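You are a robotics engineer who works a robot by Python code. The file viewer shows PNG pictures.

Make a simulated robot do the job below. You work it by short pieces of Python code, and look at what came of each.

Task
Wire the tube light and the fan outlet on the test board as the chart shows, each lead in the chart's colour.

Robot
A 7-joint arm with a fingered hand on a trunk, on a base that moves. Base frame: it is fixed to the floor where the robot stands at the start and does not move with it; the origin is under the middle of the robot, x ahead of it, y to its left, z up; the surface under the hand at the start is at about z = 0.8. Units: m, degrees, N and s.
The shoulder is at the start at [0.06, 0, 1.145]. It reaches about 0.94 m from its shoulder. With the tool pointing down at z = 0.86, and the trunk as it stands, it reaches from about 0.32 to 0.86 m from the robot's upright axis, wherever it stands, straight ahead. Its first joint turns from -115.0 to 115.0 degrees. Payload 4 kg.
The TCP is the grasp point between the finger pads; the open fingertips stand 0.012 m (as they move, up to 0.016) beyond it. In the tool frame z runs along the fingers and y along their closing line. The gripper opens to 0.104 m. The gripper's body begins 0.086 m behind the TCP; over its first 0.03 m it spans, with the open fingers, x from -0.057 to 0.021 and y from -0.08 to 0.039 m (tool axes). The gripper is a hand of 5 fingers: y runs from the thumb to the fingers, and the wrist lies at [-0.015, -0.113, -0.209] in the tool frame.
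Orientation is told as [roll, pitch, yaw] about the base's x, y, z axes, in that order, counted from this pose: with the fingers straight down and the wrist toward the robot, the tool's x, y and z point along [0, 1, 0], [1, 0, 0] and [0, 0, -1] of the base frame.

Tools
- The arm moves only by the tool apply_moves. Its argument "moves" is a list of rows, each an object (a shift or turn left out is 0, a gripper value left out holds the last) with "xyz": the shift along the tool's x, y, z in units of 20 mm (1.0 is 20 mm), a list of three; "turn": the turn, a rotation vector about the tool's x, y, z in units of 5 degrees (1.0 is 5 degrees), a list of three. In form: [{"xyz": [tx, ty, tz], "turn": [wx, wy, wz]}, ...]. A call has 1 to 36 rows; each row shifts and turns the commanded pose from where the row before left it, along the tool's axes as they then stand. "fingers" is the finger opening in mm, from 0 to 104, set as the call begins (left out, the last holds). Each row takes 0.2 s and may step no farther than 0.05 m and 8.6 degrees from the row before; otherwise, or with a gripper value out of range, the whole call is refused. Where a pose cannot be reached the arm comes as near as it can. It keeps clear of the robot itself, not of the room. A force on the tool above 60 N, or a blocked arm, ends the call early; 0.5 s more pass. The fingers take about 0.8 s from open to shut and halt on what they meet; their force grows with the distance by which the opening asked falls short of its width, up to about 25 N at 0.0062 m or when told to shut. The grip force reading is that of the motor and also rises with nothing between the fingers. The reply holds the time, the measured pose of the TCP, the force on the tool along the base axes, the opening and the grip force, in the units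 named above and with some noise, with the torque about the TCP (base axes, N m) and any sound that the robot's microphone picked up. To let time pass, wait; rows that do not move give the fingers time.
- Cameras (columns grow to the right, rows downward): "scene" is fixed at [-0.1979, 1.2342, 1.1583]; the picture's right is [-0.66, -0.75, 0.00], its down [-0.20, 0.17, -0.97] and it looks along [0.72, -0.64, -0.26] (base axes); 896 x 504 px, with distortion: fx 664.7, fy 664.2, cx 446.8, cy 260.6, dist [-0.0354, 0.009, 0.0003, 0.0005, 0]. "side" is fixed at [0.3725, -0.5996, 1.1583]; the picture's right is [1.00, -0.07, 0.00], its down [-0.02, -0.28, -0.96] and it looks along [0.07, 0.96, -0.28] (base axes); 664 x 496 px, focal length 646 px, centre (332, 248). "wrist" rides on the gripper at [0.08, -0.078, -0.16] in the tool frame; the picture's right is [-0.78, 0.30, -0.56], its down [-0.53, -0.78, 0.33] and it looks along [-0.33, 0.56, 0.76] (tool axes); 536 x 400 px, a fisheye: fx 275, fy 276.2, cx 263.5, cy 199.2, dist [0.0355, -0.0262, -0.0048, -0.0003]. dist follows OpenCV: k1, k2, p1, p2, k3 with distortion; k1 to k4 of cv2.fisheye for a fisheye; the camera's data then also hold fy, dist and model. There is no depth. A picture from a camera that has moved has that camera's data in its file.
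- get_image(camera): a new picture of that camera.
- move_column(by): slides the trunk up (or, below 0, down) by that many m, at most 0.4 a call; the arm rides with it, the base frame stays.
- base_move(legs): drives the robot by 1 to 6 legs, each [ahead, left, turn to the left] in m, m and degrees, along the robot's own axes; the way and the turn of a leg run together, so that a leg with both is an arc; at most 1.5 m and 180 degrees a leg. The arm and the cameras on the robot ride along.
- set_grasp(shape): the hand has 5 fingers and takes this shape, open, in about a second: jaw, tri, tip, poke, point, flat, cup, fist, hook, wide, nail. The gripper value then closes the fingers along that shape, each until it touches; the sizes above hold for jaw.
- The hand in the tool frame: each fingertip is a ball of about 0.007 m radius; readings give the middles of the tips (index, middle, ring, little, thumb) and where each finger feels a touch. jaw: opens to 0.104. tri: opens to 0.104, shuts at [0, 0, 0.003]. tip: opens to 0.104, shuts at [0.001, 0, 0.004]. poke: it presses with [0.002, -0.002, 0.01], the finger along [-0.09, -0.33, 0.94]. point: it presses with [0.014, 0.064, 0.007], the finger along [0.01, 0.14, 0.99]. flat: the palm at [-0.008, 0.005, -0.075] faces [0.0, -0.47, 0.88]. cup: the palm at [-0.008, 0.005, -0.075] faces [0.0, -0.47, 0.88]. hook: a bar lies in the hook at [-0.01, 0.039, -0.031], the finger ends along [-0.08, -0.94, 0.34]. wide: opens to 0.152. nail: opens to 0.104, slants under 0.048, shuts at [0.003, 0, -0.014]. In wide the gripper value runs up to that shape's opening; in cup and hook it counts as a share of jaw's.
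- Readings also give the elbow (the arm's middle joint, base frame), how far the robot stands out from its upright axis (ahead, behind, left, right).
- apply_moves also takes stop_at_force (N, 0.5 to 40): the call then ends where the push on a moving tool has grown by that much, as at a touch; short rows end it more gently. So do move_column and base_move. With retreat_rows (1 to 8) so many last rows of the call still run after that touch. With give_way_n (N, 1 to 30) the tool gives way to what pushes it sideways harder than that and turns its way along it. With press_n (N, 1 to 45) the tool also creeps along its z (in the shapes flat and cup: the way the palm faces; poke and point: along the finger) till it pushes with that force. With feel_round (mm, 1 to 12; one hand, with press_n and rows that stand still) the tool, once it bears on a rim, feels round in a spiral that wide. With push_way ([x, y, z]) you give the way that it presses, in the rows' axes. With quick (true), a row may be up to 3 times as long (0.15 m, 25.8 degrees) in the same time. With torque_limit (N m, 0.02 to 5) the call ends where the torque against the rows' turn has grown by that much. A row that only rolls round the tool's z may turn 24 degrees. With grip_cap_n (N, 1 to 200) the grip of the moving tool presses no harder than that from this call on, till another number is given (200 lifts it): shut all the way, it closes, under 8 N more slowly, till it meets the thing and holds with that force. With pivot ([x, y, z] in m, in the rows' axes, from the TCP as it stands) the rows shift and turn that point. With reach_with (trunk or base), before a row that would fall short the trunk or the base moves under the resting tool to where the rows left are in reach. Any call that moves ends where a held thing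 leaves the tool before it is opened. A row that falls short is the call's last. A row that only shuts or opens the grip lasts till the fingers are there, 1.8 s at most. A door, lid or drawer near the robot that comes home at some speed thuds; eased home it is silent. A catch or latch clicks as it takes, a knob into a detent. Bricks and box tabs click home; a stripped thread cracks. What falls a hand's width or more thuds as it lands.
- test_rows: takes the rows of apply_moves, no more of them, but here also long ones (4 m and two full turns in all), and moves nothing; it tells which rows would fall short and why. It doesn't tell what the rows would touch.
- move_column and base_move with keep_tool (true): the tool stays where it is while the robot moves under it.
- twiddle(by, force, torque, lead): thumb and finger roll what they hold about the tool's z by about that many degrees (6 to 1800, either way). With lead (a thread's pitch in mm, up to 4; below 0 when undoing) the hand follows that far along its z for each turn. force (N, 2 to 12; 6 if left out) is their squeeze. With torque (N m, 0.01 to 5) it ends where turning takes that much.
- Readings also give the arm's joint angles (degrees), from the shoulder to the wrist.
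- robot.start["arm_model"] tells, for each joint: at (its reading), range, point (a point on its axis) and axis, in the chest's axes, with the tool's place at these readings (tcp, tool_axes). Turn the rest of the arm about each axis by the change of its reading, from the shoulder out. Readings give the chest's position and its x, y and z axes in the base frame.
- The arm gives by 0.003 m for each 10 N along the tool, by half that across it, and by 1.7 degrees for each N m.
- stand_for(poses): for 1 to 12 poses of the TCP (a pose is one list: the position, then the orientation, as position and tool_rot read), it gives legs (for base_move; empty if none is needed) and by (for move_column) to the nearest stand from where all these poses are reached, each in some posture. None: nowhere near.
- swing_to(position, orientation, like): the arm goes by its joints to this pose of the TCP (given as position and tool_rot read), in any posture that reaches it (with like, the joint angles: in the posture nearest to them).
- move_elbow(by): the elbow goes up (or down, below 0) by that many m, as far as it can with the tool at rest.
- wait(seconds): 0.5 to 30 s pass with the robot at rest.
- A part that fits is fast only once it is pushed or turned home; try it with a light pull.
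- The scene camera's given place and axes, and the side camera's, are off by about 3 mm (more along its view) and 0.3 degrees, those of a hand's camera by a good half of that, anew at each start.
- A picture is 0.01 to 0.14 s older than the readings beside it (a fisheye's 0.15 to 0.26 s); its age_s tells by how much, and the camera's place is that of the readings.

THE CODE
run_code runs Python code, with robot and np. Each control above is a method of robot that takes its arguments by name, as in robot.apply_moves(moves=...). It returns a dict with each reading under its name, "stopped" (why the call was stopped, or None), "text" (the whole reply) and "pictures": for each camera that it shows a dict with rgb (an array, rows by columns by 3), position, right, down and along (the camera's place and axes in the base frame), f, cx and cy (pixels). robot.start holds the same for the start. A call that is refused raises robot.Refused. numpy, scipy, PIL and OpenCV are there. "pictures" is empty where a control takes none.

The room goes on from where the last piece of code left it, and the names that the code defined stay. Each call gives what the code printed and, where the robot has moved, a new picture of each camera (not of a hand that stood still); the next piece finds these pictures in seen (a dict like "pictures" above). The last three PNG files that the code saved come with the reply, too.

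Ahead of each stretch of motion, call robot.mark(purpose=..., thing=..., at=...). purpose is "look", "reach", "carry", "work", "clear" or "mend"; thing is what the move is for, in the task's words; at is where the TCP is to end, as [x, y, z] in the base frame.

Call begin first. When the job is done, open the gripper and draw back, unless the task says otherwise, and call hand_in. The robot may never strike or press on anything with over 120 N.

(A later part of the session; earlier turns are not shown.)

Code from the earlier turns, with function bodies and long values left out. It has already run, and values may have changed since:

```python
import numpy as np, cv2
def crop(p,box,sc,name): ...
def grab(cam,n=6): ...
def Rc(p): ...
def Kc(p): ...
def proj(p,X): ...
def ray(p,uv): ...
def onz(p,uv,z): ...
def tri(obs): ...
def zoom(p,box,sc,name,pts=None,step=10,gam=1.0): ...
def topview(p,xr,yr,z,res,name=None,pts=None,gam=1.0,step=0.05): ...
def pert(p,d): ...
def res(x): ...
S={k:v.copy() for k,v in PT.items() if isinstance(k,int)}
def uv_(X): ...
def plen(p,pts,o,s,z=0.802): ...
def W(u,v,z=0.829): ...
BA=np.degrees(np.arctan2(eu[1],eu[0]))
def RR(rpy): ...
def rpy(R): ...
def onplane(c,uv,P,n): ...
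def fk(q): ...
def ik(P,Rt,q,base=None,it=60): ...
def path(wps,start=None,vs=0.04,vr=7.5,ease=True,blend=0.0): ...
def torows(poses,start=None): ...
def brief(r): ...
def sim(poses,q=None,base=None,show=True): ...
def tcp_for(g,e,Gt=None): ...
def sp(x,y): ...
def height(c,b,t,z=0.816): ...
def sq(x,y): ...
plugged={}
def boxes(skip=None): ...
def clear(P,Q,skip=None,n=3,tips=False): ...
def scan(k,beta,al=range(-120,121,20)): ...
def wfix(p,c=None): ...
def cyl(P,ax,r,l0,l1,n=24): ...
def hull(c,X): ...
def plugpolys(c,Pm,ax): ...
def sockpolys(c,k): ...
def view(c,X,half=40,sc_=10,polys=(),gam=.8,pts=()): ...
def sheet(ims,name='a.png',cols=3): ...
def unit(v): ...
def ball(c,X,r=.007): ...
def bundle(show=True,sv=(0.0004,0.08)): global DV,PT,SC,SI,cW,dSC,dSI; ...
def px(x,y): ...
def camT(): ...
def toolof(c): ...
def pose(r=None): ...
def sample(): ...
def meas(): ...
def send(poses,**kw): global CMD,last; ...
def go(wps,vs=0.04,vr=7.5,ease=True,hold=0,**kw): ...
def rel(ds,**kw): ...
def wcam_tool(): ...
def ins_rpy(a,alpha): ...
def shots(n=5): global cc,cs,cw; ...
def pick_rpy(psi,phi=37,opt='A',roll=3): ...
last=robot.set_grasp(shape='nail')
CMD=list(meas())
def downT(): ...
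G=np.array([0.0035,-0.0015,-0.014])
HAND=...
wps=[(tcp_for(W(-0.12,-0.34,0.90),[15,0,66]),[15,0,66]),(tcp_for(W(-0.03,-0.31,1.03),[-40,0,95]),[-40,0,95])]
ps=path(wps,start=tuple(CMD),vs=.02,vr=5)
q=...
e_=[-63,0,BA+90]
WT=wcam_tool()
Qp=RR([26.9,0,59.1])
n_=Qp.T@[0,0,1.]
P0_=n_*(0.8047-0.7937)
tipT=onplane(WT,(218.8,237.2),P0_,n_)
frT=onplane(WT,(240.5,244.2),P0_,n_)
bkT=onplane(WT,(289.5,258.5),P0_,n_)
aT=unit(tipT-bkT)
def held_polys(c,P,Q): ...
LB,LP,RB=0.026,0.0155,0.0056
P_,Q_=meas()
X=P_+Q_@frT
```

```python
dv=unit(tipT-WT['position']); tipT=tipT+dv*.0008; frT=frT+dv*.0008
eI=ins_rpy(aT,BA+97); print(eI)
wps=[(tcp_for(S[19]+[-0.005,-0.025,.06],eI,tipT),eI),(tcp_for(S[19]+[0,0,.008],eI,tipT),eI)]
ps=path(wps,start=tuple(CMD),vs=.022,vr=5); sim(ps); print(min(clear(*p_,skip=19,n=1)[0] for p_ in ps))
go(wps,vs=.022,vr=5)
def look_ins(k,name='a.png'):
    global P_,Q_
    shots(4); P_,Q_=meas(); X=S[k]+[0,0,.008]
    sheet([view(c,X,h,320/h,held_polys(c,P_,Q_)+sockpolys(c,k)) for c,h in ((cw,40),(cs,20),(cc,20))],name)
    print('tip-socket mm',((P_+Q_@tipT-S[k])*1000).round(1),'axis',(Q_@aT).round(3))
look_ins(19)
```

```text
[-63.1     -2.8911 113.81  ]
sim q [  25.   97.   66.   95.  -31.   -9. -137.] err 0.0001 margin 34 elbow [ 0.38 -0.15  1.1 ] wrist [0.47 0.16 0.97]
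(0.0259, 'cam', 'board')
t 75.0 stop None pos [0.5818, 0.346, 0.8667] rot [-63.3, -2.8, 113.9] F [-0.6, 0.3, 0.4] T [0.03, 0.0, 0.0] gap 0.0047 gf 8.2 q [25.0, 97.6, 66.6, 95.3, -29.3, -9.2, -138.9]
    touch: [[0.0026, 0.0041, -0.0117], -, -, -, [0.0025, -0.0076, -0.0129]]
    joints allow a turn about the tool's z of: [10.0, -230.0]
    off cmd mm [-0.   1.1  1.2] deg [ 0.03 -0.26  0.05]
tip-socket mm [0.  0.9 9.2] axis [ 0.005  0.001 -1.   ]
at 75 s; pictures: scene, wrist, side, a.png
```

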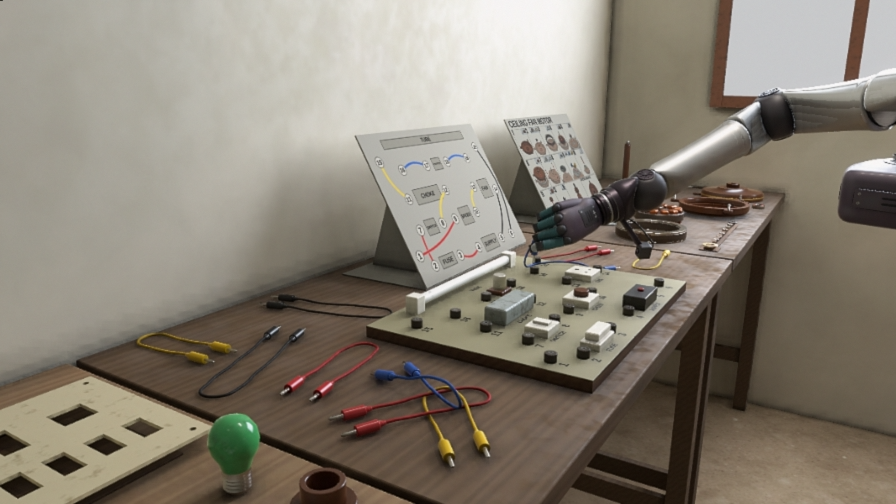

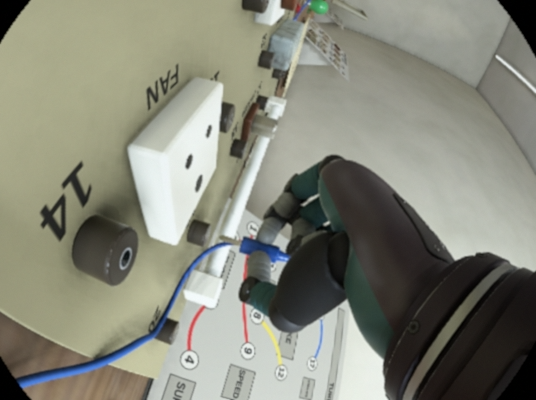

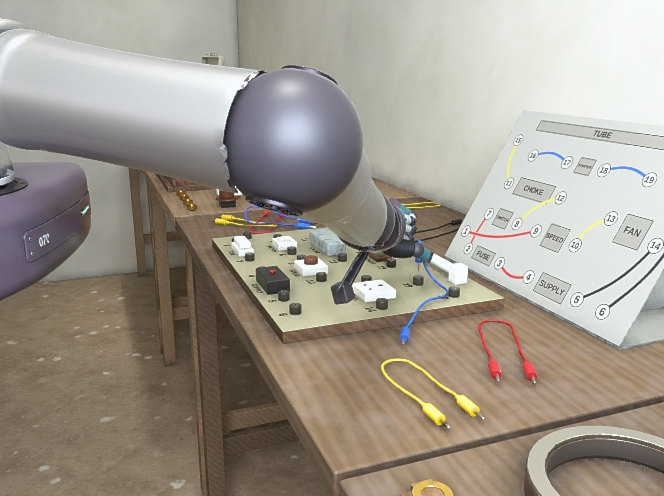

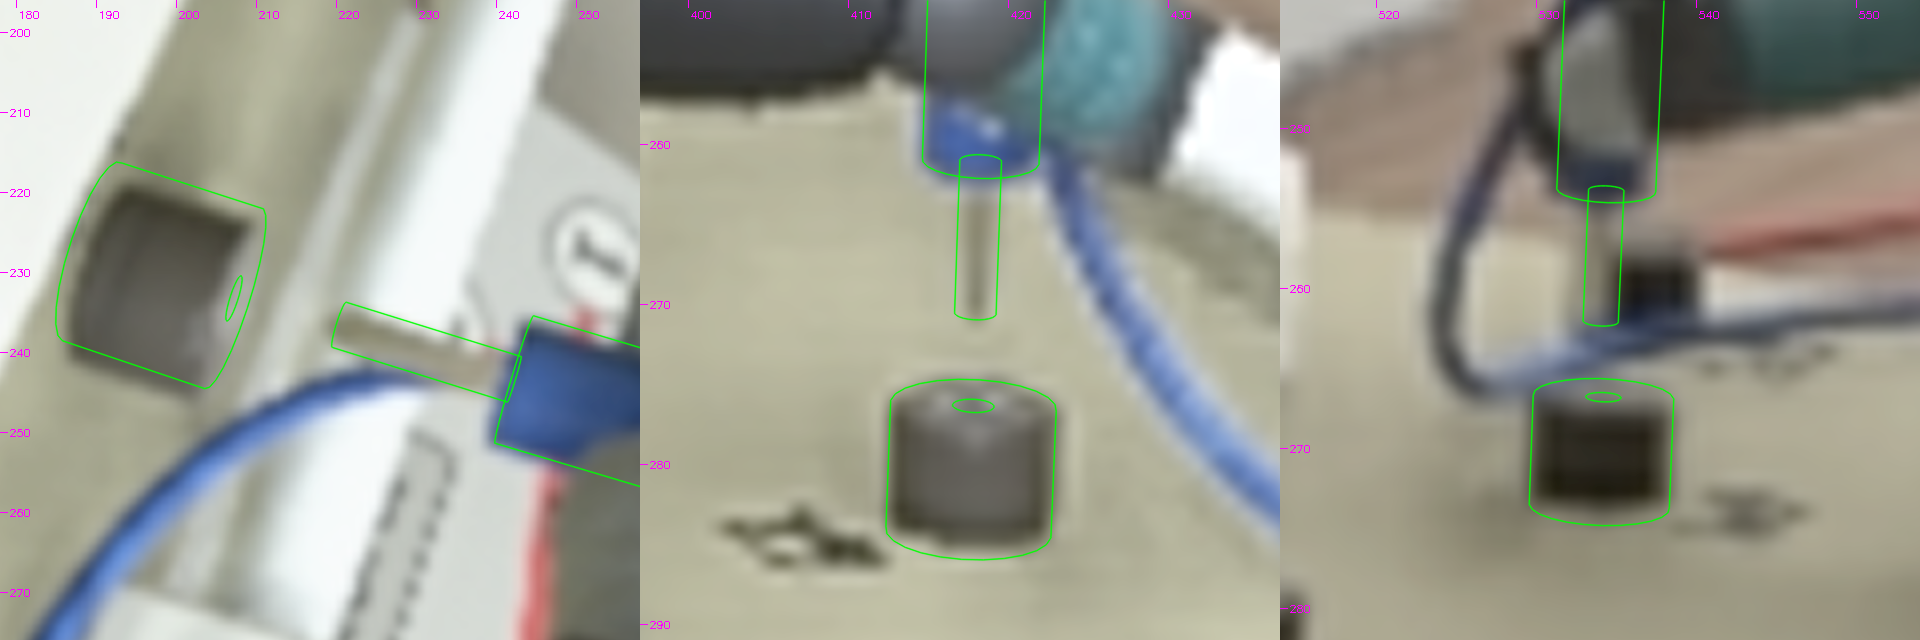

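```python
for k in S: S[k][2]=0.8283
def latdir(c,X):
    d=X-c['position']; return unit([d[1],-d[0],0])
def rect(c,X,w=.022,z0=-.017,z1=.048,res=.0001):
    l=latdir(c,X); xs=np.arange(-w,w+res/2,res); zs=np.arange(z1,z0,-res)
    Wd=X+xs[None,:,None]*l+zs[:,None,None]*np.array([0,0,1.])
    uv=proj(c,Wd.reshape(-1,3)).reshape(len(zs),len(xs),2).astype(np.float32)
    return cv2.remap(c['rgb'],uv[...,0],uv[...,1],cv2.INTER_CUBIC),xs,zs
def sym(a,xs,zs,za,zb,r,x0=0,rng=.004,dr=.0008):
    from scipy.ndimage import gaussian_filter1d
    m=(zs>=za)&(zs<=zb); pr=np.sqrt(a[m].astype(float)).mean(0); g=np.linalg.norm(gaussian_filter1d(pr,3,axis=0,order=1),axis=1)
    best=max(((np.interp(x-q,xs,g)*np.interp(x+q,xs,g)),x) for x in np.arange(x0-rng,x0+rng,.00005) for q in np.arange(r-dr,r+dr+1e-6,.0001))
    return best[1]
def look_ins(k,name='a.png',new=True,n=4):
    global P_,Q_,AUTO
    if new: shots(n); P_,Q_=meas()
    X=S[k]; T=P_+Q_@tipT; A=Q_@aT; F=T-A*LP; ims=[]; AUTO={}
    for nm,c in (('w',cw),('s',cs),('c',cc)):
        a,xs,zs=rect(c,X); l=latdir(c,X); hF=F[2]-X[2]
        so=sym(a,xs,zs,-.009,-.005,.0078); bo=sym(a,xs,zs,hF+.001,hF+.004,.0055,(F-X)@l); pi=sym(a,xs,zs,hF-.011,hF-.004,.0019,(T-X)@l,dr=.0005)
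        AUTO[nm]=(so,bo,pi); print(nm,'socket %.1f  body %.1f (pred %.1f)  pin %.1f (pred %.1f)'%tuple(1000*np.array([so,bo,(F-X)@l,pi,((T+F)/2-X)@l])),'l',l[:2].round(2))
        a=np.ascontiguousarray((255*(a/255.)**.7).astype(np.uint8)); H,Wd=a.shape[:2]
        def pt(x,z): return (int(round((x-xs[0])/.0001)),int(round((zs[0]-z)/.0001)))
        for x in range(-20,21): cv2.line(a,pt(x/1000,zs[-1]),pt(x/1000,zs[-1]+(.0015 if x%5==0 else .0007)),(255,0,255))
        for z in range(-15,46,5): cv2.line(a,pt(xs[0],z/1000),pt(xs[0]+.001,z/1000),(255,0,255)); cv2.putText(a,str(z),pt(xs[0]+.0012,z/1000-.0004),0,.35,(255,0,255))
        for x0,r,za,zb in ((so,.0078,-.01,-.003),(bo,.0055,hF,hF+.005),(pi,.0019,hF-.012,hF-.004)):
            for s_ in (-1,1): cv2.line(a,pt(x0+s_*r,za),pt(x0+s_*r,zb),(0,255,0))
        cv2.drawMarker(a,pt((T-X)@l,T[2]-X[2]),(255,0,0),cv2.MARKER_CROSS,10,1); cv2.drawMarker(a,pt((F-X)@l,hF),(255,0,0),cv2.MARKER_CROSS,10,1); cv2.drawMarker(a,pt(0,0),(0,255,255),cv2.MARKER_CROSS,10,1)
        ims.append(a)
    sheet(ims,name); print('pred tip-socket mm',((T-X)*1000).round(1),'axis',A.round(3))
def offset(k,**r):
    """r: measured pin-minus-socket in mm per camera -> horizontal offset"""
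    A=[];b=[]
    for nm,c,wt in (('w',cw,1),('s',cs,.7),('c',cc,.45)):
        if nm in r: A.append(latdir(c,S[k])[:2]*wt); b.append(r[nm]*wt)
    p0=(P_+Q_@tipT-S[k])[:2]*1000; A+=[[.15,0],[0,.15]]; b+=list(.15*p0)
    x=np.linalg.lstsq(np.array(A),np.array(b),rcond=None)[0]; print('offset mm',x.round(2),'resid',(np.array(A)@x-b).round(2)); return np.r_[x,0]/1000
look_ins(19,n=8)
```

```text
w socket 1.5  body -0.2 (pred -0.7)  pin 0.4 (pred -0.6) l [ 0.74 -0.68]
s socket 0.2  body -3.1 (pred -0.2)  pin -0.2 (pred -0.2) l [ 0.98 -0.21]
c socket -0.1  body -2.2 (pred -0.6)  pin -0.9 (pred -0.6) l [-0.76 -0.65]
pred tip-socket mm [0.  0.9 9.6] axis [ 0.005  0.001 -1.   ]
at 75 s; pictures: a.png
```

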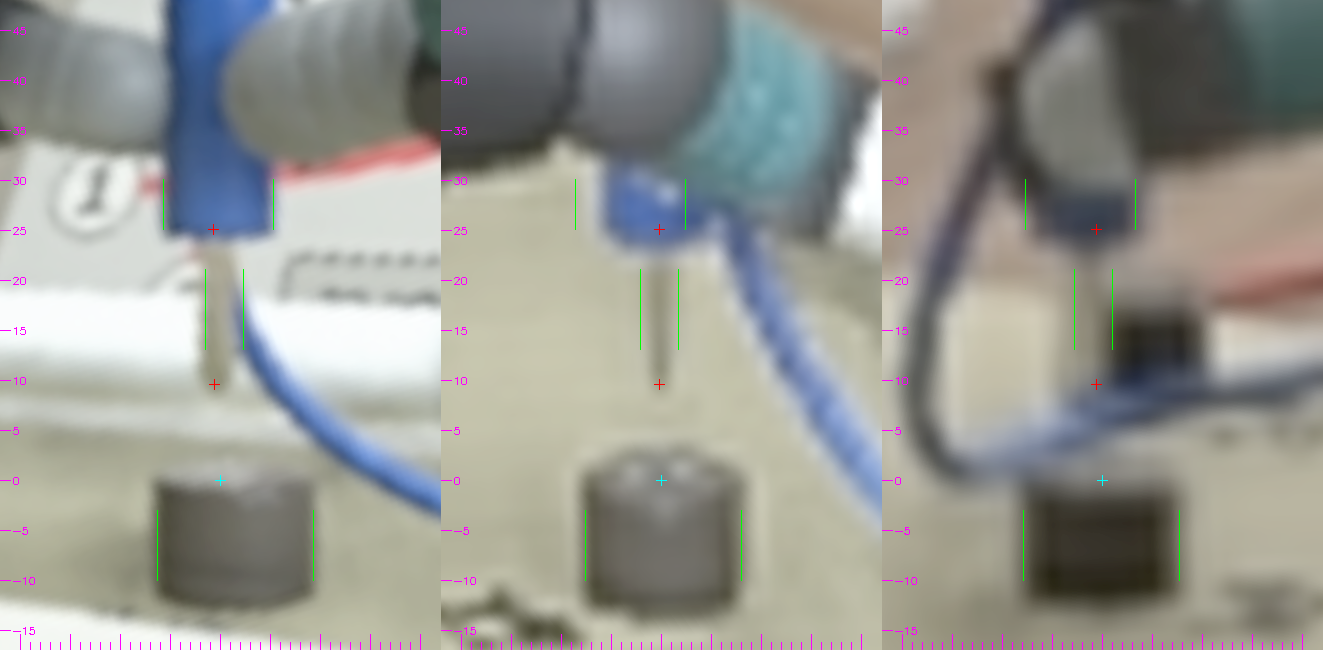

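```python
off=offset(19,w=-2.0,s=-0.3,c=-1.1)
robot.mark(purpose='work',thing='blue lead, plug into socket 19',at=list(CMD[0]+[0,0,-.025]))
rel([-off+[0,0,-.003],[0,0,-.003]]+[[0,0,-.0025]]*8,stop_at_force=6)
look_ins(19)
```

```text
offset mm [-0.18  2.48] resid [ 0.19 -0.28 -0.17 -0.03  0.23]
t 77.6 stop stopped in row 10: the force on the tool changed by as much as was asked; the commanded pose now lies on the row's line, as far along as the tool got pos [0.5831, 0.3435, 0.8448] rot [-63.3, -2.8, 113.9] F [-0.3, 0.9, -1.7] T [-0.01, -0.02, 0.01] gap 0.0041 gf 18.0 q [25.7, 101.2, 66.7, 93.7, -32.2, -8.2, -139.5]
    touch: [[0.0032, 0.0039, -0.0103], -, -, -, [0.0018, -0.0066, -0.0117]]
    joints allow a turn about the tool's z of: [10.0, -220.0]
    stopped in row 10: the force on the tool changed by as much as was asked; the commanded pose now lies on the row's line, as far along as the tool got
w socket 3.2  body 0.1 (pred 1.9)  pin 5.9 (pred 1.9) l [ 0.74 -0.67]
s socket -0.1  body 0.3 (pred 1.1)  pin 5.1 (pred 1.1) l [ 0.98 -0.21]
c socket -0.1  body 1.3 (pred 1.0)  pin 4.8 (pred 0.9) l [-0.76 -0.65]
pred tip-socket mm [  0.7  -2.2 -11.8] axis [ 0.004  0.    -1.   ]
at 78 s; pictures: scene, wrist, side, a.png
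```

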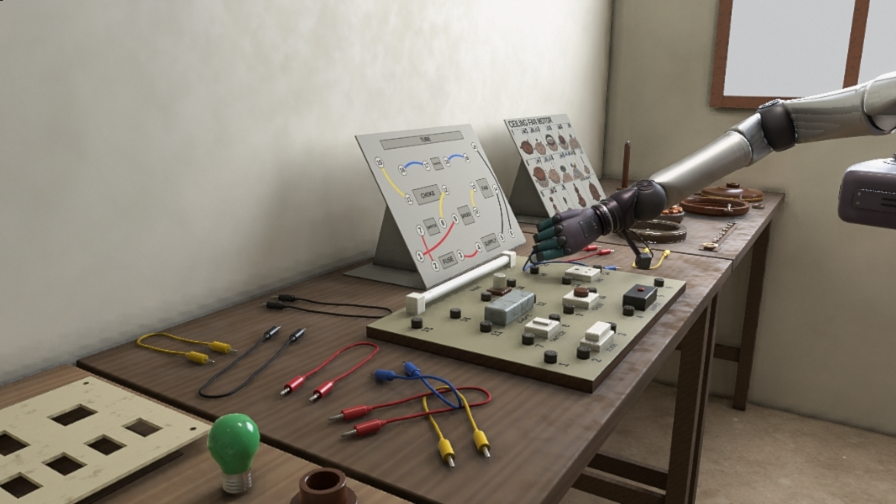

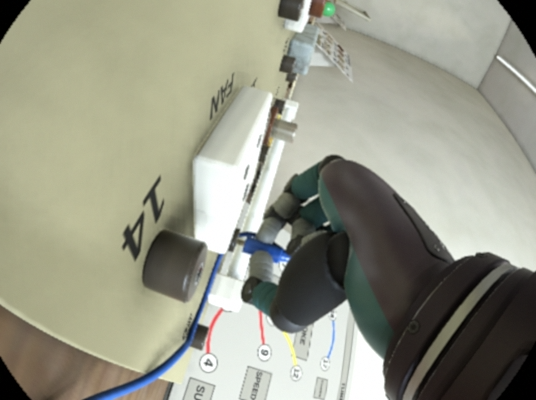

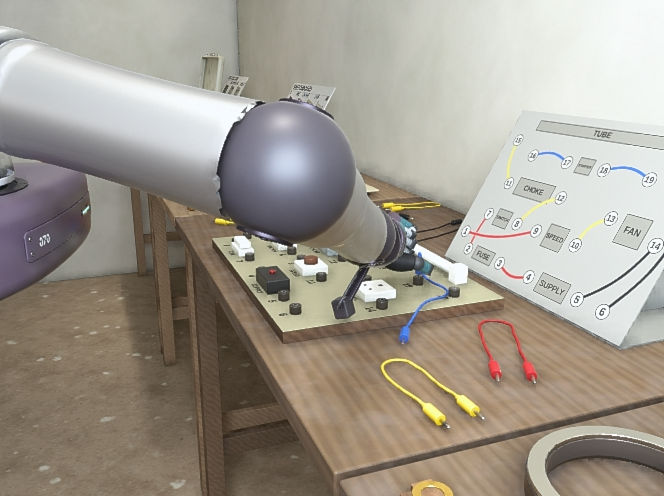

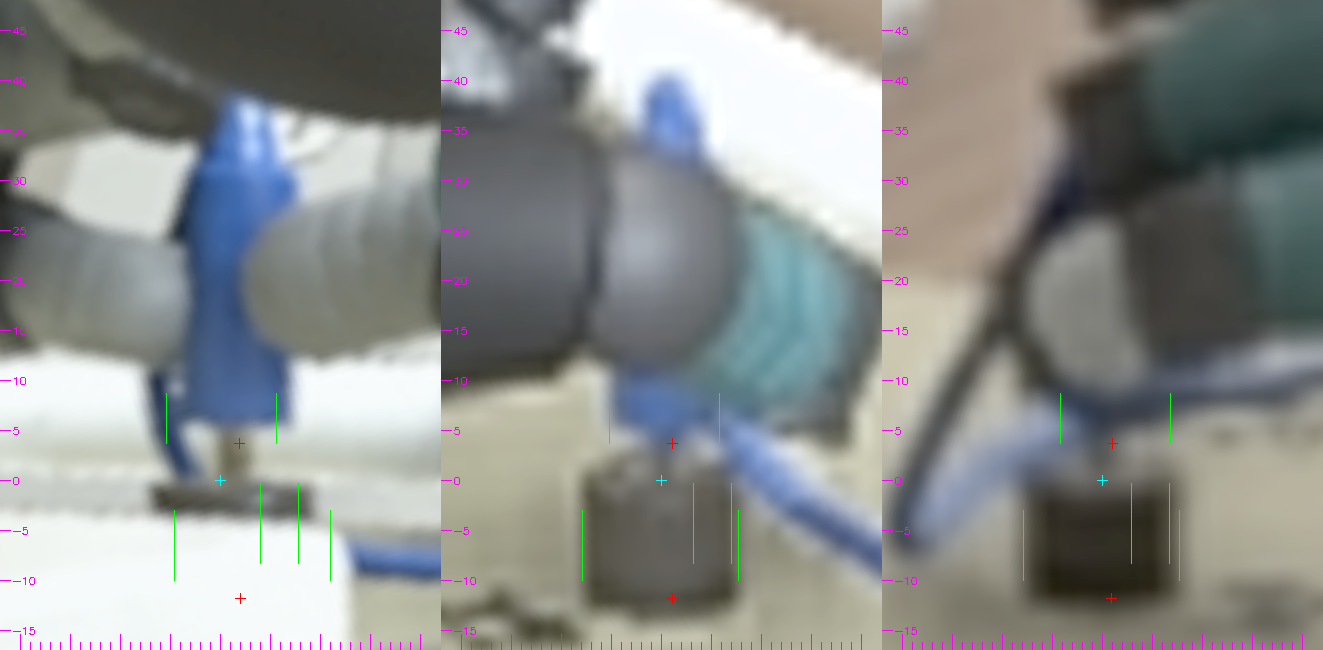

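```python
rel([[0,0,-.002]]*4+[[0,0,0]]*2,stop_at_force=14)
look_ins(19)
```

```text
t 79.0 stop None pos [0.5831, 0.3431, 0.8428] rot [-63.4, -3.1, 113.8] F [-1.5, 2.4, 6.6] T [0.05, 0.07, -0.02] gap 0.0031 gf 18.2 q [25.9, 102.3, 67.0, 93.1, -33.1, -7.8, -139.6]
    mean force: [-1.02, 1.83, 6.56]
    touch: [[0.0054, 0.0047, -0.0093], -, -, -, [0.0008, -0.0064, -0.0109]]
    joints allow a turn about the tool's z of: [10.0, -210.0]
    off cmd mm [-0.2 -0.1  5.3] deg [ 0.2   0.02 -0.03]
w socket 3.9  body -2.1 (pred 1.8)  pin -2.2 (pred 1.8) l [ 0.74 -0.67]
s socket -0.1  body 2.1 (pred 0.9)  pin 4.6 (pred 0.9) l [ 0.98 -0.21]
c socket -0.1  body -2.9 (pred 1.1)  pin 4.9 (pred 1.0) l [-0.76 -0.65]
pred tip-socket mm [  0.5  -2.1 -14.5] axis [ 0.004  0.004 -1.   ]
at 79 s; pictures: scene, wrist, side, a.png
```

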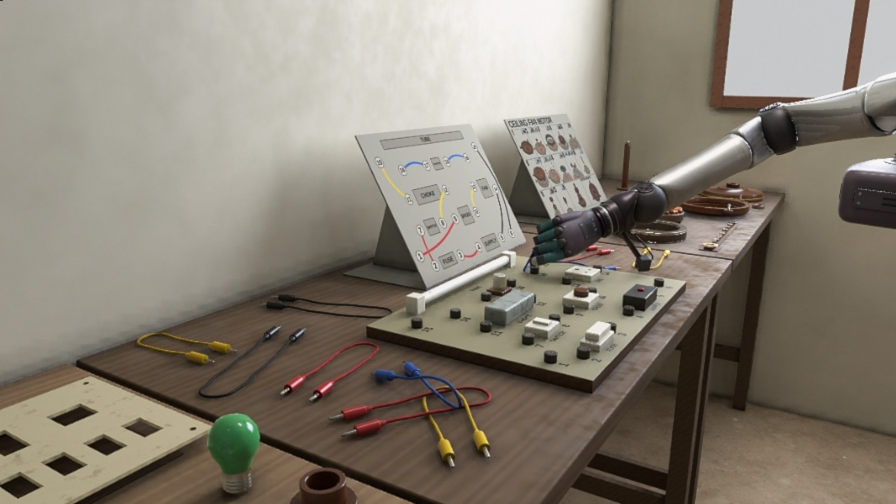

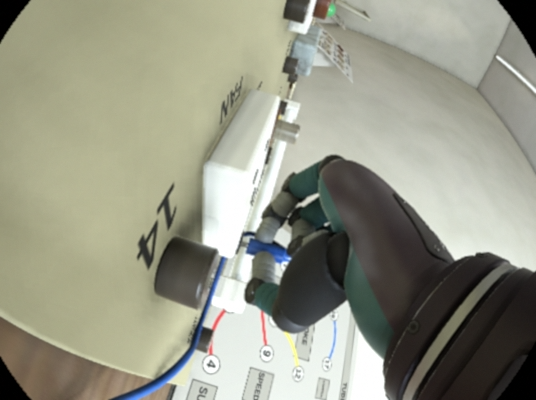

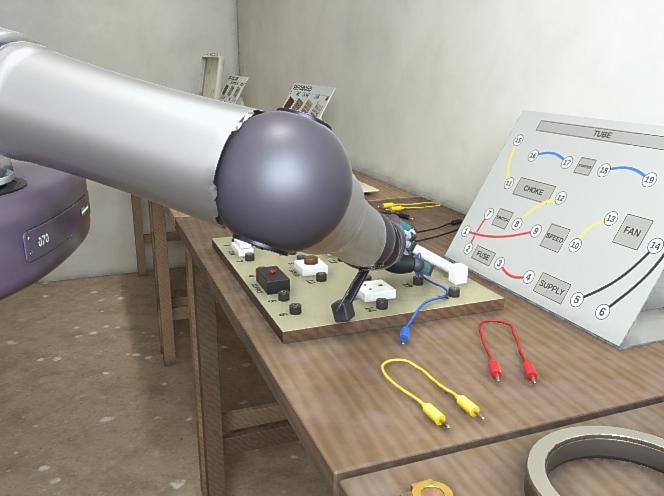

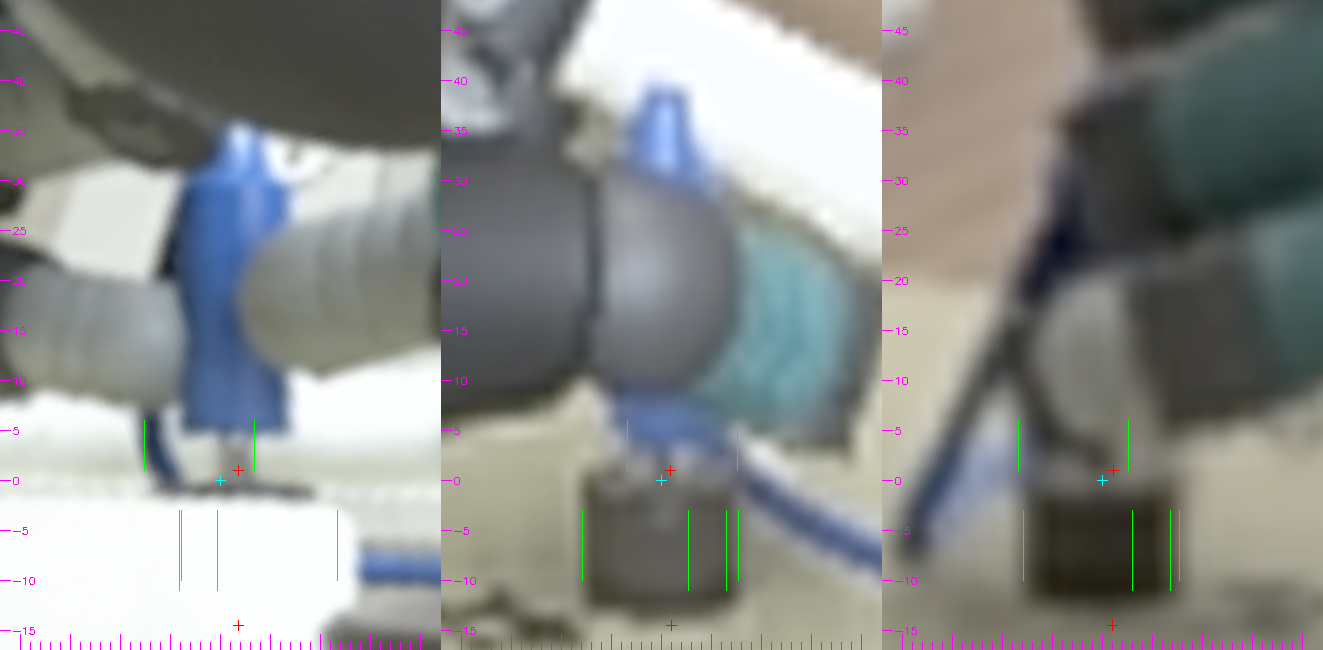

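```python
rel([[0,0,0]]*3+[[0,0,-.0015]]*3+[[0,0,0]]*2,stop_at_force=12,fingers=0,grip_cap_n=200); print(last['fingertips'])
look_ins(19)
```

```text
t 80.8 stop None pos [0.5833, 0.3429, 0.8394] rot [-63.4, -3.1, 113.8] F [-2.1, 2.1, 8.2] T [0.0, 0.12, -0.03] gap 0.0031 gf 24.9 q [25.9, 102.9, 67.1, 92.8, -33.5, -7.6, -139.7]
    mean force: [-1.58, 1.78, 8.12]
    touch: [[0.0035, 0.0047, -0.0082], -, -, -, [0.0007, -0.0059, -0.0104]]
    joints allow a turn about the tool's z of: [0.0, -210.0]
    off cmd mm [-0.4  0.1  6.6] deg [ 0.22 -0.01 -0.07]
[[0.0043, 0.0085, -0.0122], [-0.0073, -0.0022, -0.0581], [-0.025, -0.0037, -0.0664], [-0.0376, -0.0057, -0.0715], [-0.0001, -0.0108, -0.016]]
w socket 3.6  body -2.3 (pred 1.6)  pin 5.4 (pred 1.6) l [ 0.74 -0.67]
s socket -0.0  body -2.5 (pred 0.7)  pin 4.7 (pred 0.7) l [ 0.98 -0.21]
c socket -0.1  body 2.2 (pred 1.1)  pin 5.0 (pred 1.1) l [-0.76 -0.65]
pred tip-socket mm [  0.3  -2.  -17.7] axis [ 0.004  0.004 -1.   ]
at 81 s; pictures: scene, wrist, side, a.png
```

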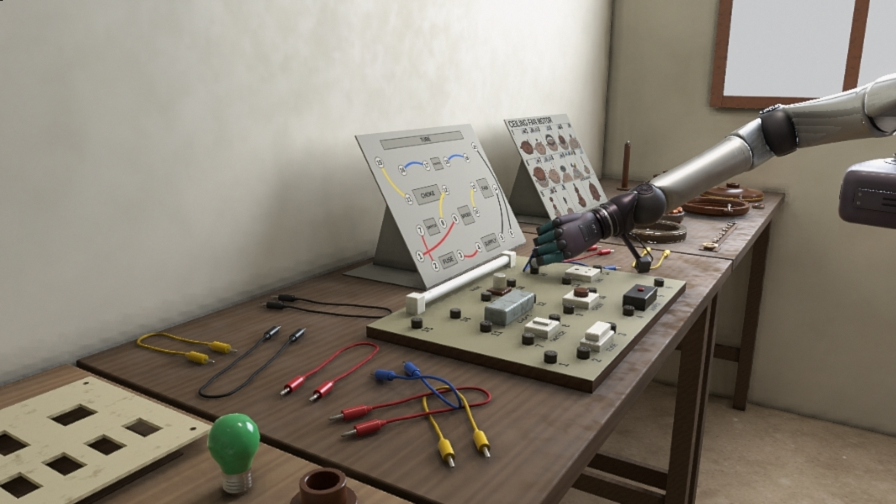

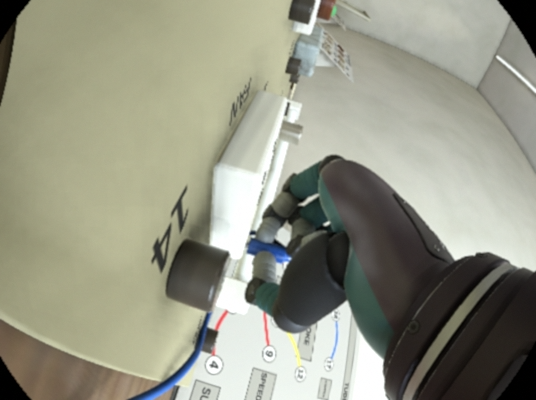

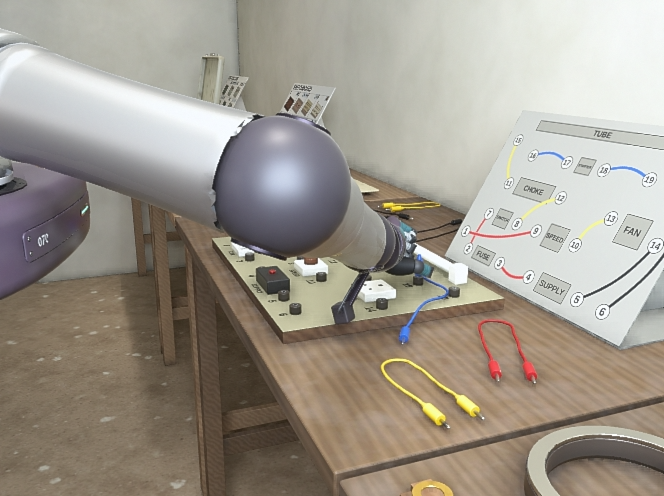

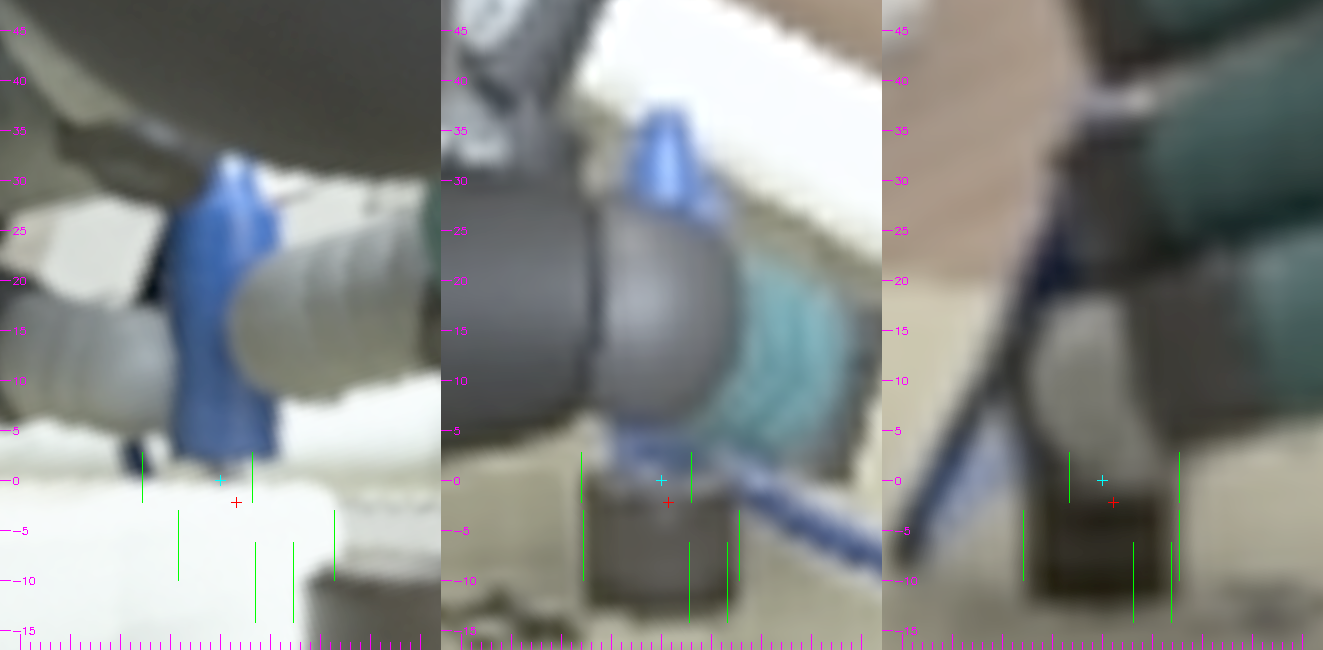

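```python
rel([[0,0,-.0015]]*3+[[0,0,0]]*2,stop_at_force=9); print(last['fingertips'])
look_ins(19)
```

```text
t 82.1 stop None pos [0.5834, 0.3434, 0.8368] rot [-63.5, -3.0, 113.8] F [-2.8, 2.3, 14.1] T [-0.01, 0.14, -0.06] gap 0.0036 gf 24.9 q [26.0, 103.6, 67.3, 92.4, -34.2, -7.5, -139.8]
    mean force: [-2.02, 2.17, 13.74]
    touch: [[0.0035, 0.0051, -0.0094], -, -, -, [-0.0001, -0.0063, -0.0101]]
    joints allow a turn about the tool's z of: [0.0, -210.0]
    heard: snap
    off cmd mm [ 0.3 -0.1  8.6] deg [ 0.24 -0.14 -0.07]
[[0.0043, 0.0085, -0.0122], [-0.0073, -0.0022, -0.0581], [-0.025, -0.0037, -0.0664], [-0.0376, -0.0057, -0.0715], [-0.0014, -0.0107, -0.0158]]
w socket 3.0  body 5.0 (pred 2.2)  pin 6.2 (pred 2.2) l [ 0.74 -0.67]
s socket 0.1  body -1.3 (pred 1.4)  pin 5.5 (pred 1.5) l [ 0.98 -0.21]
c socket -0.1  body -1.0 (pred 0.7)  pin 3.6 (pred 0.7) l [-0.76 -0.65]
pred tip-socket mm [  1.1  -2.2 -20.2] axis [ 0.007  0.004 -1.   ]
at 82 s; pictures: scene, wrist, side, a.png
```

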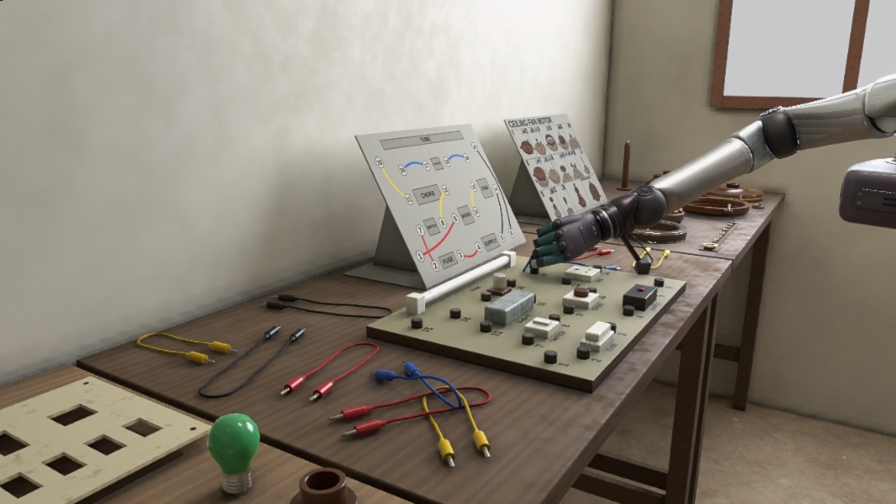

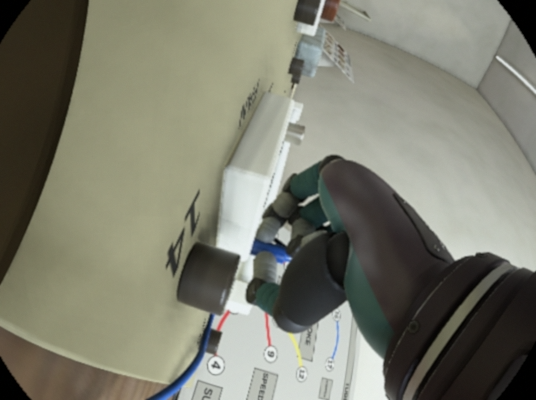

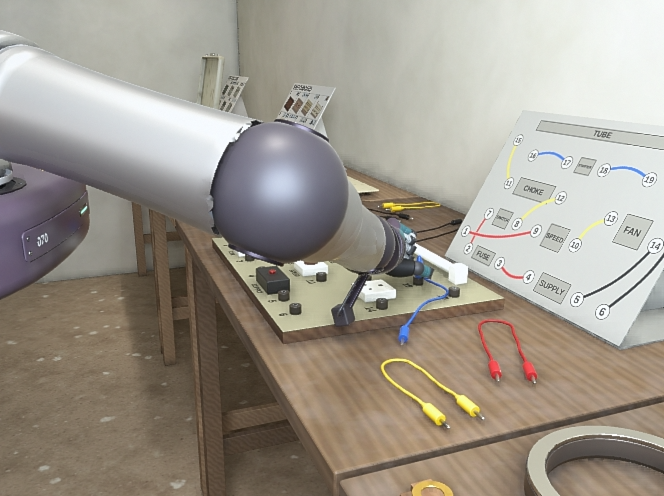

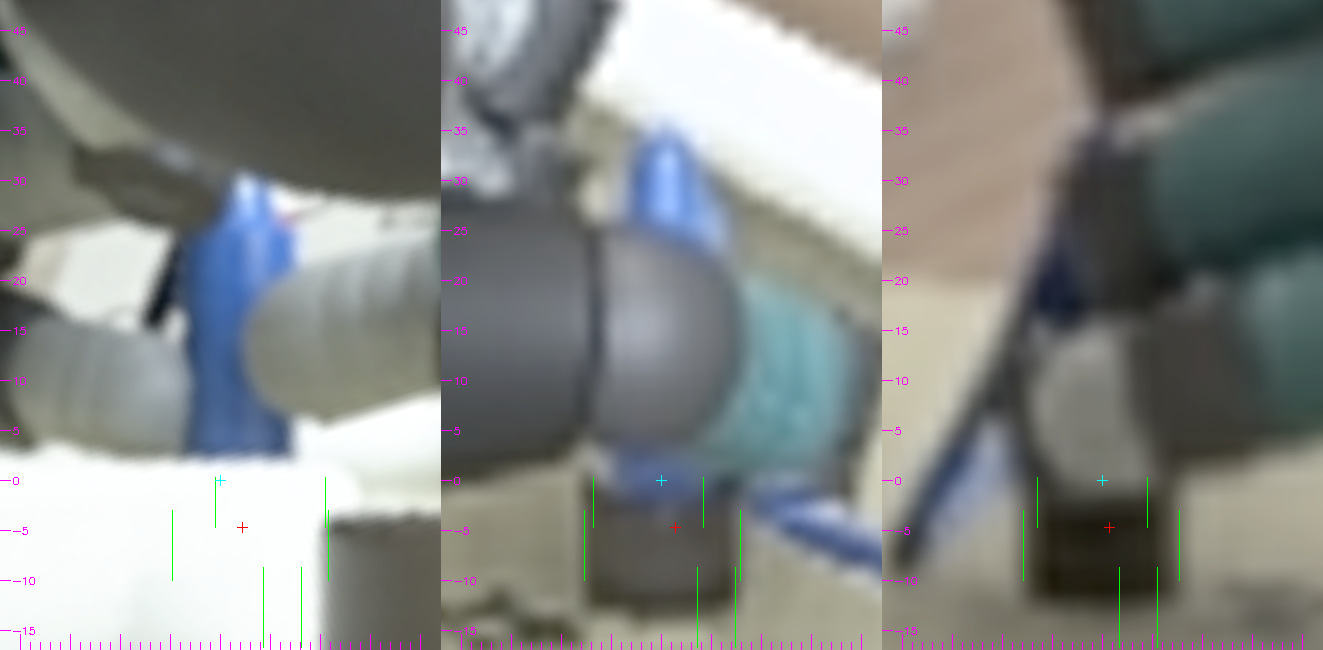

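```python
plugged[19]='blue'
sheet([view(cs,(420,320),45,10),view(cc,(605,266),25,18)])
```

```text
at 82 s; pictures: a.png
```

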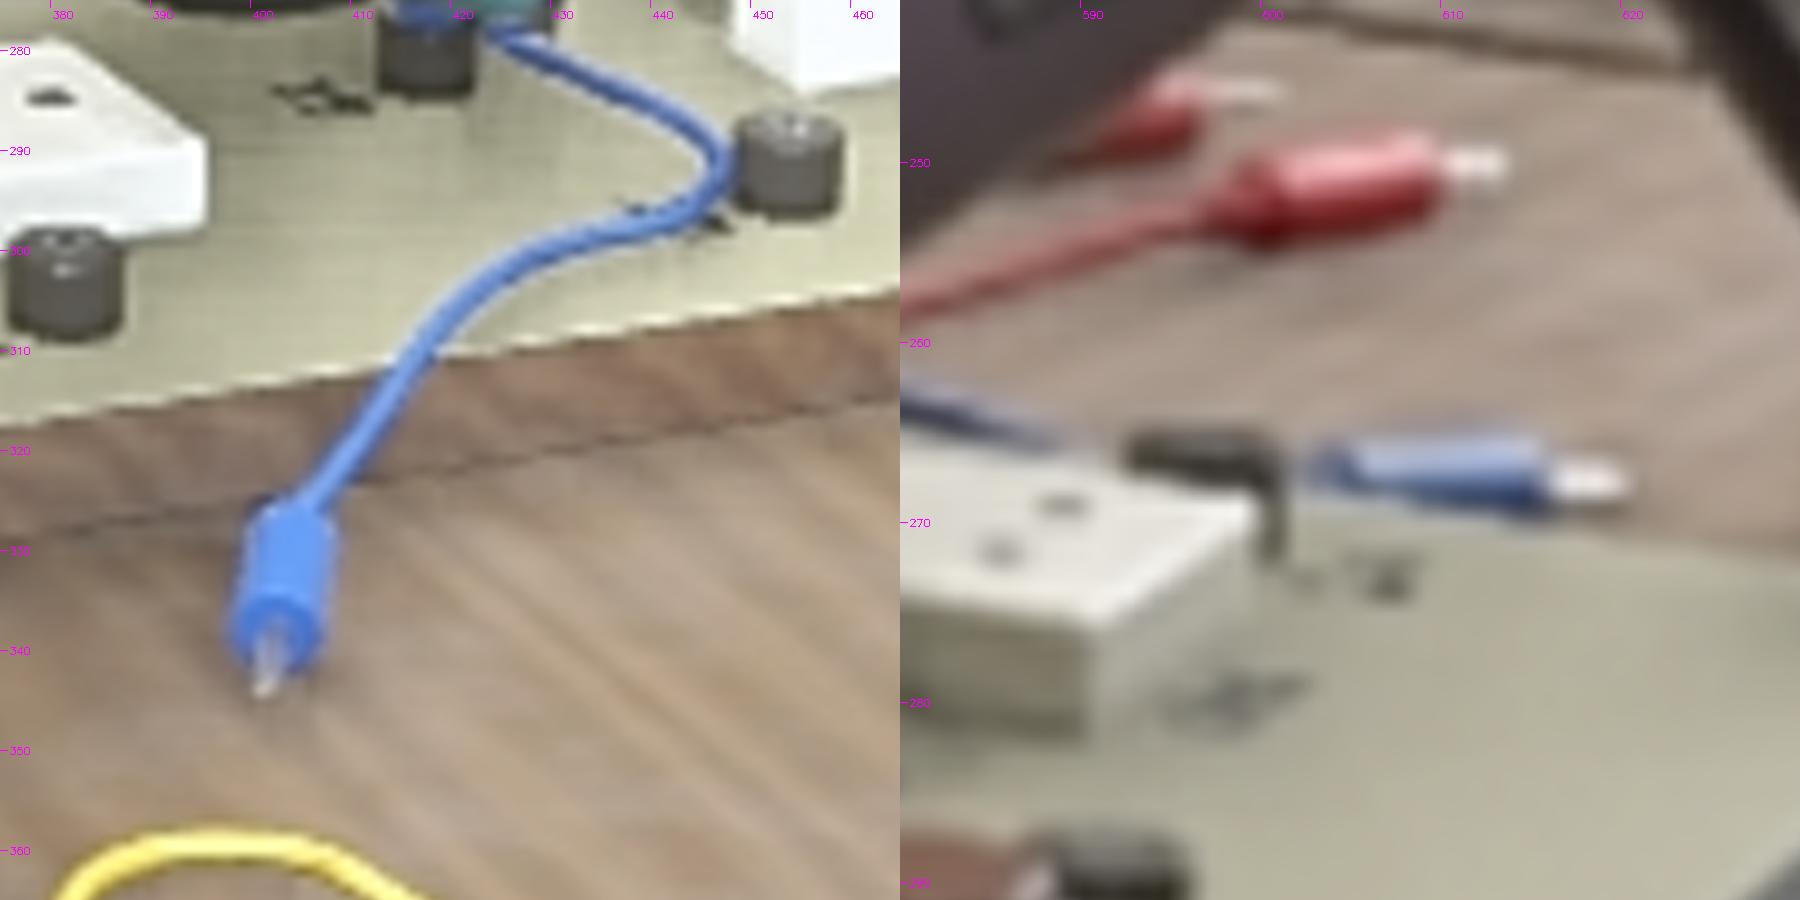

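```python
T1,e1=tri([(cs,(401.2,344.3)),(cc,(620.6,267.9))]); T2,e2=tri([(cs,(405.3,325.5)),(cc,(602.5,266.7))]); print(T1,e1,T2,e2,np.linalg.norm(T1-T2))
dB=unit(T1-T2); psi=np.degrees(np.arctan2(dB[1],dB[0])); gB=T1-dB*(LP+.017); print(psi,uv_(gB),gB)
for opt,phis in (('A',(15,20,27)),('B',(40,45,50,53,56))):
    for ph in phis:
        e=pick_rpy(psi,ph,opt,0); g=gB.copy(); g[2]=0.808
        print(opt,ph,np.round(e),[c for c in clear(tcp_for(g,e),RR(e),n=5)])
def scan(k,beta,al=range(-120,121,20),h=.011):
    for a_ in al:
        e=[beta,0,a_+BA]; P=tcp_for(S[k]+[0,0,h],e); print(k,beta,'ab',a_,clear(P,RR(e),k,2))
scan(18,40,range(-130,1,15),.013)
scan(18,-63,range(30,141,10))
```

```text
[0.5154 0.1492 0.8039] [array([ 0.22, -0.25]), array([0.14, 0.17])] [0.5283 0.1915 0.8113] [array([ 0.21, -0.27]), array([0.14, 0.19])] 0.044891366645932025
-106.86699459601854 [-0.0142 -0.2765] [0.5247 0.1798 0.8093]
A 15 [ 15.   0. 163.] [(-0.0061, 'ringPIP', 'board'), (-0.0027, 'litPIP', 's14'), (0.001, 'ttip', 'table'), (0.023, 'litPIP', 'fan'), (0.0677, 'palm', 's20')]
A 20 [ 20.   0. 163.] [(-0.009, 'ringPIP', 'board'), (-0.0021, 'litPIP', 's14'), (0.0009, 'ttip', 'table'), (0.0194, 'litMCP', 'fan'), (0.06, 'palm', 's20')]
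A 27 [ 27.   0. 163.] [(-0.009, 'litPIP', 'board'), (-0.0016, 'litPIP', 's14'), (0.0009, 'ttip', 'table'), (0.01, 'litMCP', 'fan'), (0.0495, 'palm', 's20')]
B 40 [-40.   0. -17.] [(0.0008, 'ttip', 'table'), (0.005, 'thIP', 'board'), (0.0097, 'thMCP', 's14'), (0.0251, 'cam', 's13'), (0.0292, 'thCMC', 'fan')]
B 45 [-45.   0. -17.] [(0.0007, 'ttip', 'table'), (0.0044, 'thMCP', 'board'), (0.007, 'thMCP', 's14'), (0.0114, 'cam', 's13'), (0.0236, 'thCMC', 'fan')]
B 50 [-50.   0. -17.] [(-0.0014, 'cam', 's13'), (0.0006, 'ttip', 'table'), (0.002, 'thMCP', 'board'), (0.0047, 'thMCP', 's14'), (0.0182, 'thCMC', 'fan')]
B 53 [-53.   0. -17.] [(-0.0073, 'cam', 's13'), (0.0005, 'thMCP', 'board'), (0.0006, 'ttip', 'table'), (0.0029, 'thCMC', 's14'), (0.0151, 'thCMC', 'fan')]
B 56 [-56.   0. -17.] [(-0.0088, 'cam', 's13'), (-0.0084, 'cam', 'board'), (0.0001, 'thCMC', 's14'), (0.0006, 'ttip', 'table'), (0.0123, 'thCMC', 'fan')]
18 40 ab -130 [(-0.0017, 'thIP', 'starter'), (0.0068, 'litPIP', 'board')]
18 40 ab -115 [(-0.01, 'thIP', 'starter'), (0.0068, 'litPIP', 'board')]
18 40 ab -100 [(-0.01, 'thIP', 'starter'), (0.0068, 'litPIP', 'board')]
18 40 ab -85 [(-0.01, 'thIP', 'starter'), (0.0068, 'litPIP', 'board')]
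18 40 ab -70 [(-0.0065, 'thIP', 'starter'), (0.0068, 'litPIP', 'board')]
18 40 ab -55 [(0.0021, 'thIP', 'starter'), (0.0068, 'litPIP', 'board')]
18 40 ab -40 [(0.0068, 'litPIP', 'board'), (0.0108, 'thIP', 'starter')]
18 40 ab -25 [(-0.0043, 'litMCP', 's19'), (0.0068, 'litPIP', 'board')]
18 40 ab -10 [(-0.0082, 'litMCP', 's19'), (0.0068, 'litPIP', 'board')]
18 -63 ab 30 [(0.0011, 'cam', 's8'), (0.0019, 'cam', 'board')]
18 -63 ab 40 [(-0.0002, 'idxPIP', 'starter'), (0.0019, 'cam', 'board')]
18 -63 ab 50 [(-0.0082, 'idxPIP', 'starter'), (0.0019, 'cam', 'board')]
18 -63 ab 60 [(-0.0151, 'cam', 'supply'), (-0.01, 'idxPIP', 'starter')]
18 -63 ab 70 [(-0.0155, 'cam', 'supply'), (-0.01, 'idxPIP', 'starter')]
18 -63 ab 80 [(-0.01, 'idxPIP', 'starter'), (-0.0095, 'cam', 'supply')]
18 -63 ab 90 [(-0.0071, 'idxDIP', 'starter'), (0.0019, 'cam', 'board')]
18 -63 ab 100 [(-0.0061, 'idxDIP', 'starter'), (0.0019, 'cam', 'board')]
18 -63 ab 110 [(-0.0038, 'idxDIP', 'starter'), (0.0019, 'cam', 'board')]
18 -63 ab 120 [(-0.0096, 'cam', 's14'), (-0.0033, 'cam', 'fan')]
18 -63 ab 130 [(-0.0083, 'cam', 's14'), (0.0019, 'cam', 'board')]
18 -63 ab 140 [(0.0019, 'cam', 'board'), (0.0045, 'flange', 's19')]
at 82 s; pictures: none, as the robot has not moved
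```

```python
def lean_dir(Q):
    z=-Q[:,2].copy(); z[2]=0; return unit(z)
def release(op=22):
    global CMD
    P,Q=meas(); robot.mark(purpose='clear',thing='plug in its socket',at=list(P+lean_dir(Q)*.025+[0,0,.05]))
    L=lean_dir(CMD[1])
    return rel([[0,0,.004],[0,0,.002],L*.005+[0,0,.003],L*.009+[0,0,.01],L*.01+[0,0,.02],L*.006+[0,0,.02]],fingers=op)
release()
print((meas()[0]-CMD[0]).round(4))
eB=pick_rpy(psi,40,'B',0); gB=T1-dB*(LP+.018)
robot.mark(purpose='reach',thing='blue lead, second plug',at=list(tcp_for(gB,eB)))
mid=[-45,0,50]
wps=[(tcp_for(W(0.02,-0.22,0.94),mid),mid),(tcp_for(gB+[0,0,.04],eB),eB)]
ps=path(wps,start=tuple(CMD)); q=np.array(last['joint angles'])
for i in range(0,len(ps),5): q=sim(ps[i:i+5],q)
print(min(clear(*p_,n=1)[0] for p_ in ps)); print(robot.test_rows(moves=torows(ps,start=tuple(CMD)))['text'])
```

```text
t 83.8 stop None pos [0.5589, 0.3299, 0.8879] rot [-63.2, -3.0, 113.8] F [0.6, 0.4, 0.2] T [-0.02, -0.01, 0.03] gap 0.0233 gf 0.0 q [28.0, 92.2, 64.7, 103.0, -28.7, -12.6, -135.9]
    joints allow a turn about the tool's z of: [20.0, -220.0]
    off cmd mm [ 2.2 -0.3  1.1] deg [ 0.1   0.15 -0.05]
[ 0.0011 -0.0001  0.0005]
sim q [  16.   68.   57.  113.   13.  -42. -128.] err 0.0000 margin 38 elbow [ 0.37 -0.09  1.28] wrist [0.39 0.18 1.06]
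sim q [   8.   65.   59.  110.   44.  -67. -120.] err 0.0000 margin 38 elbow [ 0.37 -0.04  1.3 ] wrist [0.37 0.24 1.09]
sim q [   0.   72.   59.   98.   61.  -90. -104.] err 0.0000 margin 25 elbow [ 0.39 -0.    1.25] wrist [0.4  0.3  1.07]
sim q [  -4.   83.   58.   84.   70. -102.  -89.] err 0.0001 margin 13 elbow [0.41 0.02 1.19] wrist [0.45 0.32 1.01]
(0.0281, 'itip', 's19')
every row is in reach
fingertips at the last pose, as now bent (base frame): [[0.543, 0.174, 0.852], [0.525, 0.194, 0.885], [0.52, 0.187, 0.901], [0.518, 0.183, 0.914], [0.507, 0.186, 0.853]]
at 84 s; pictures: scene, wrist, side
```

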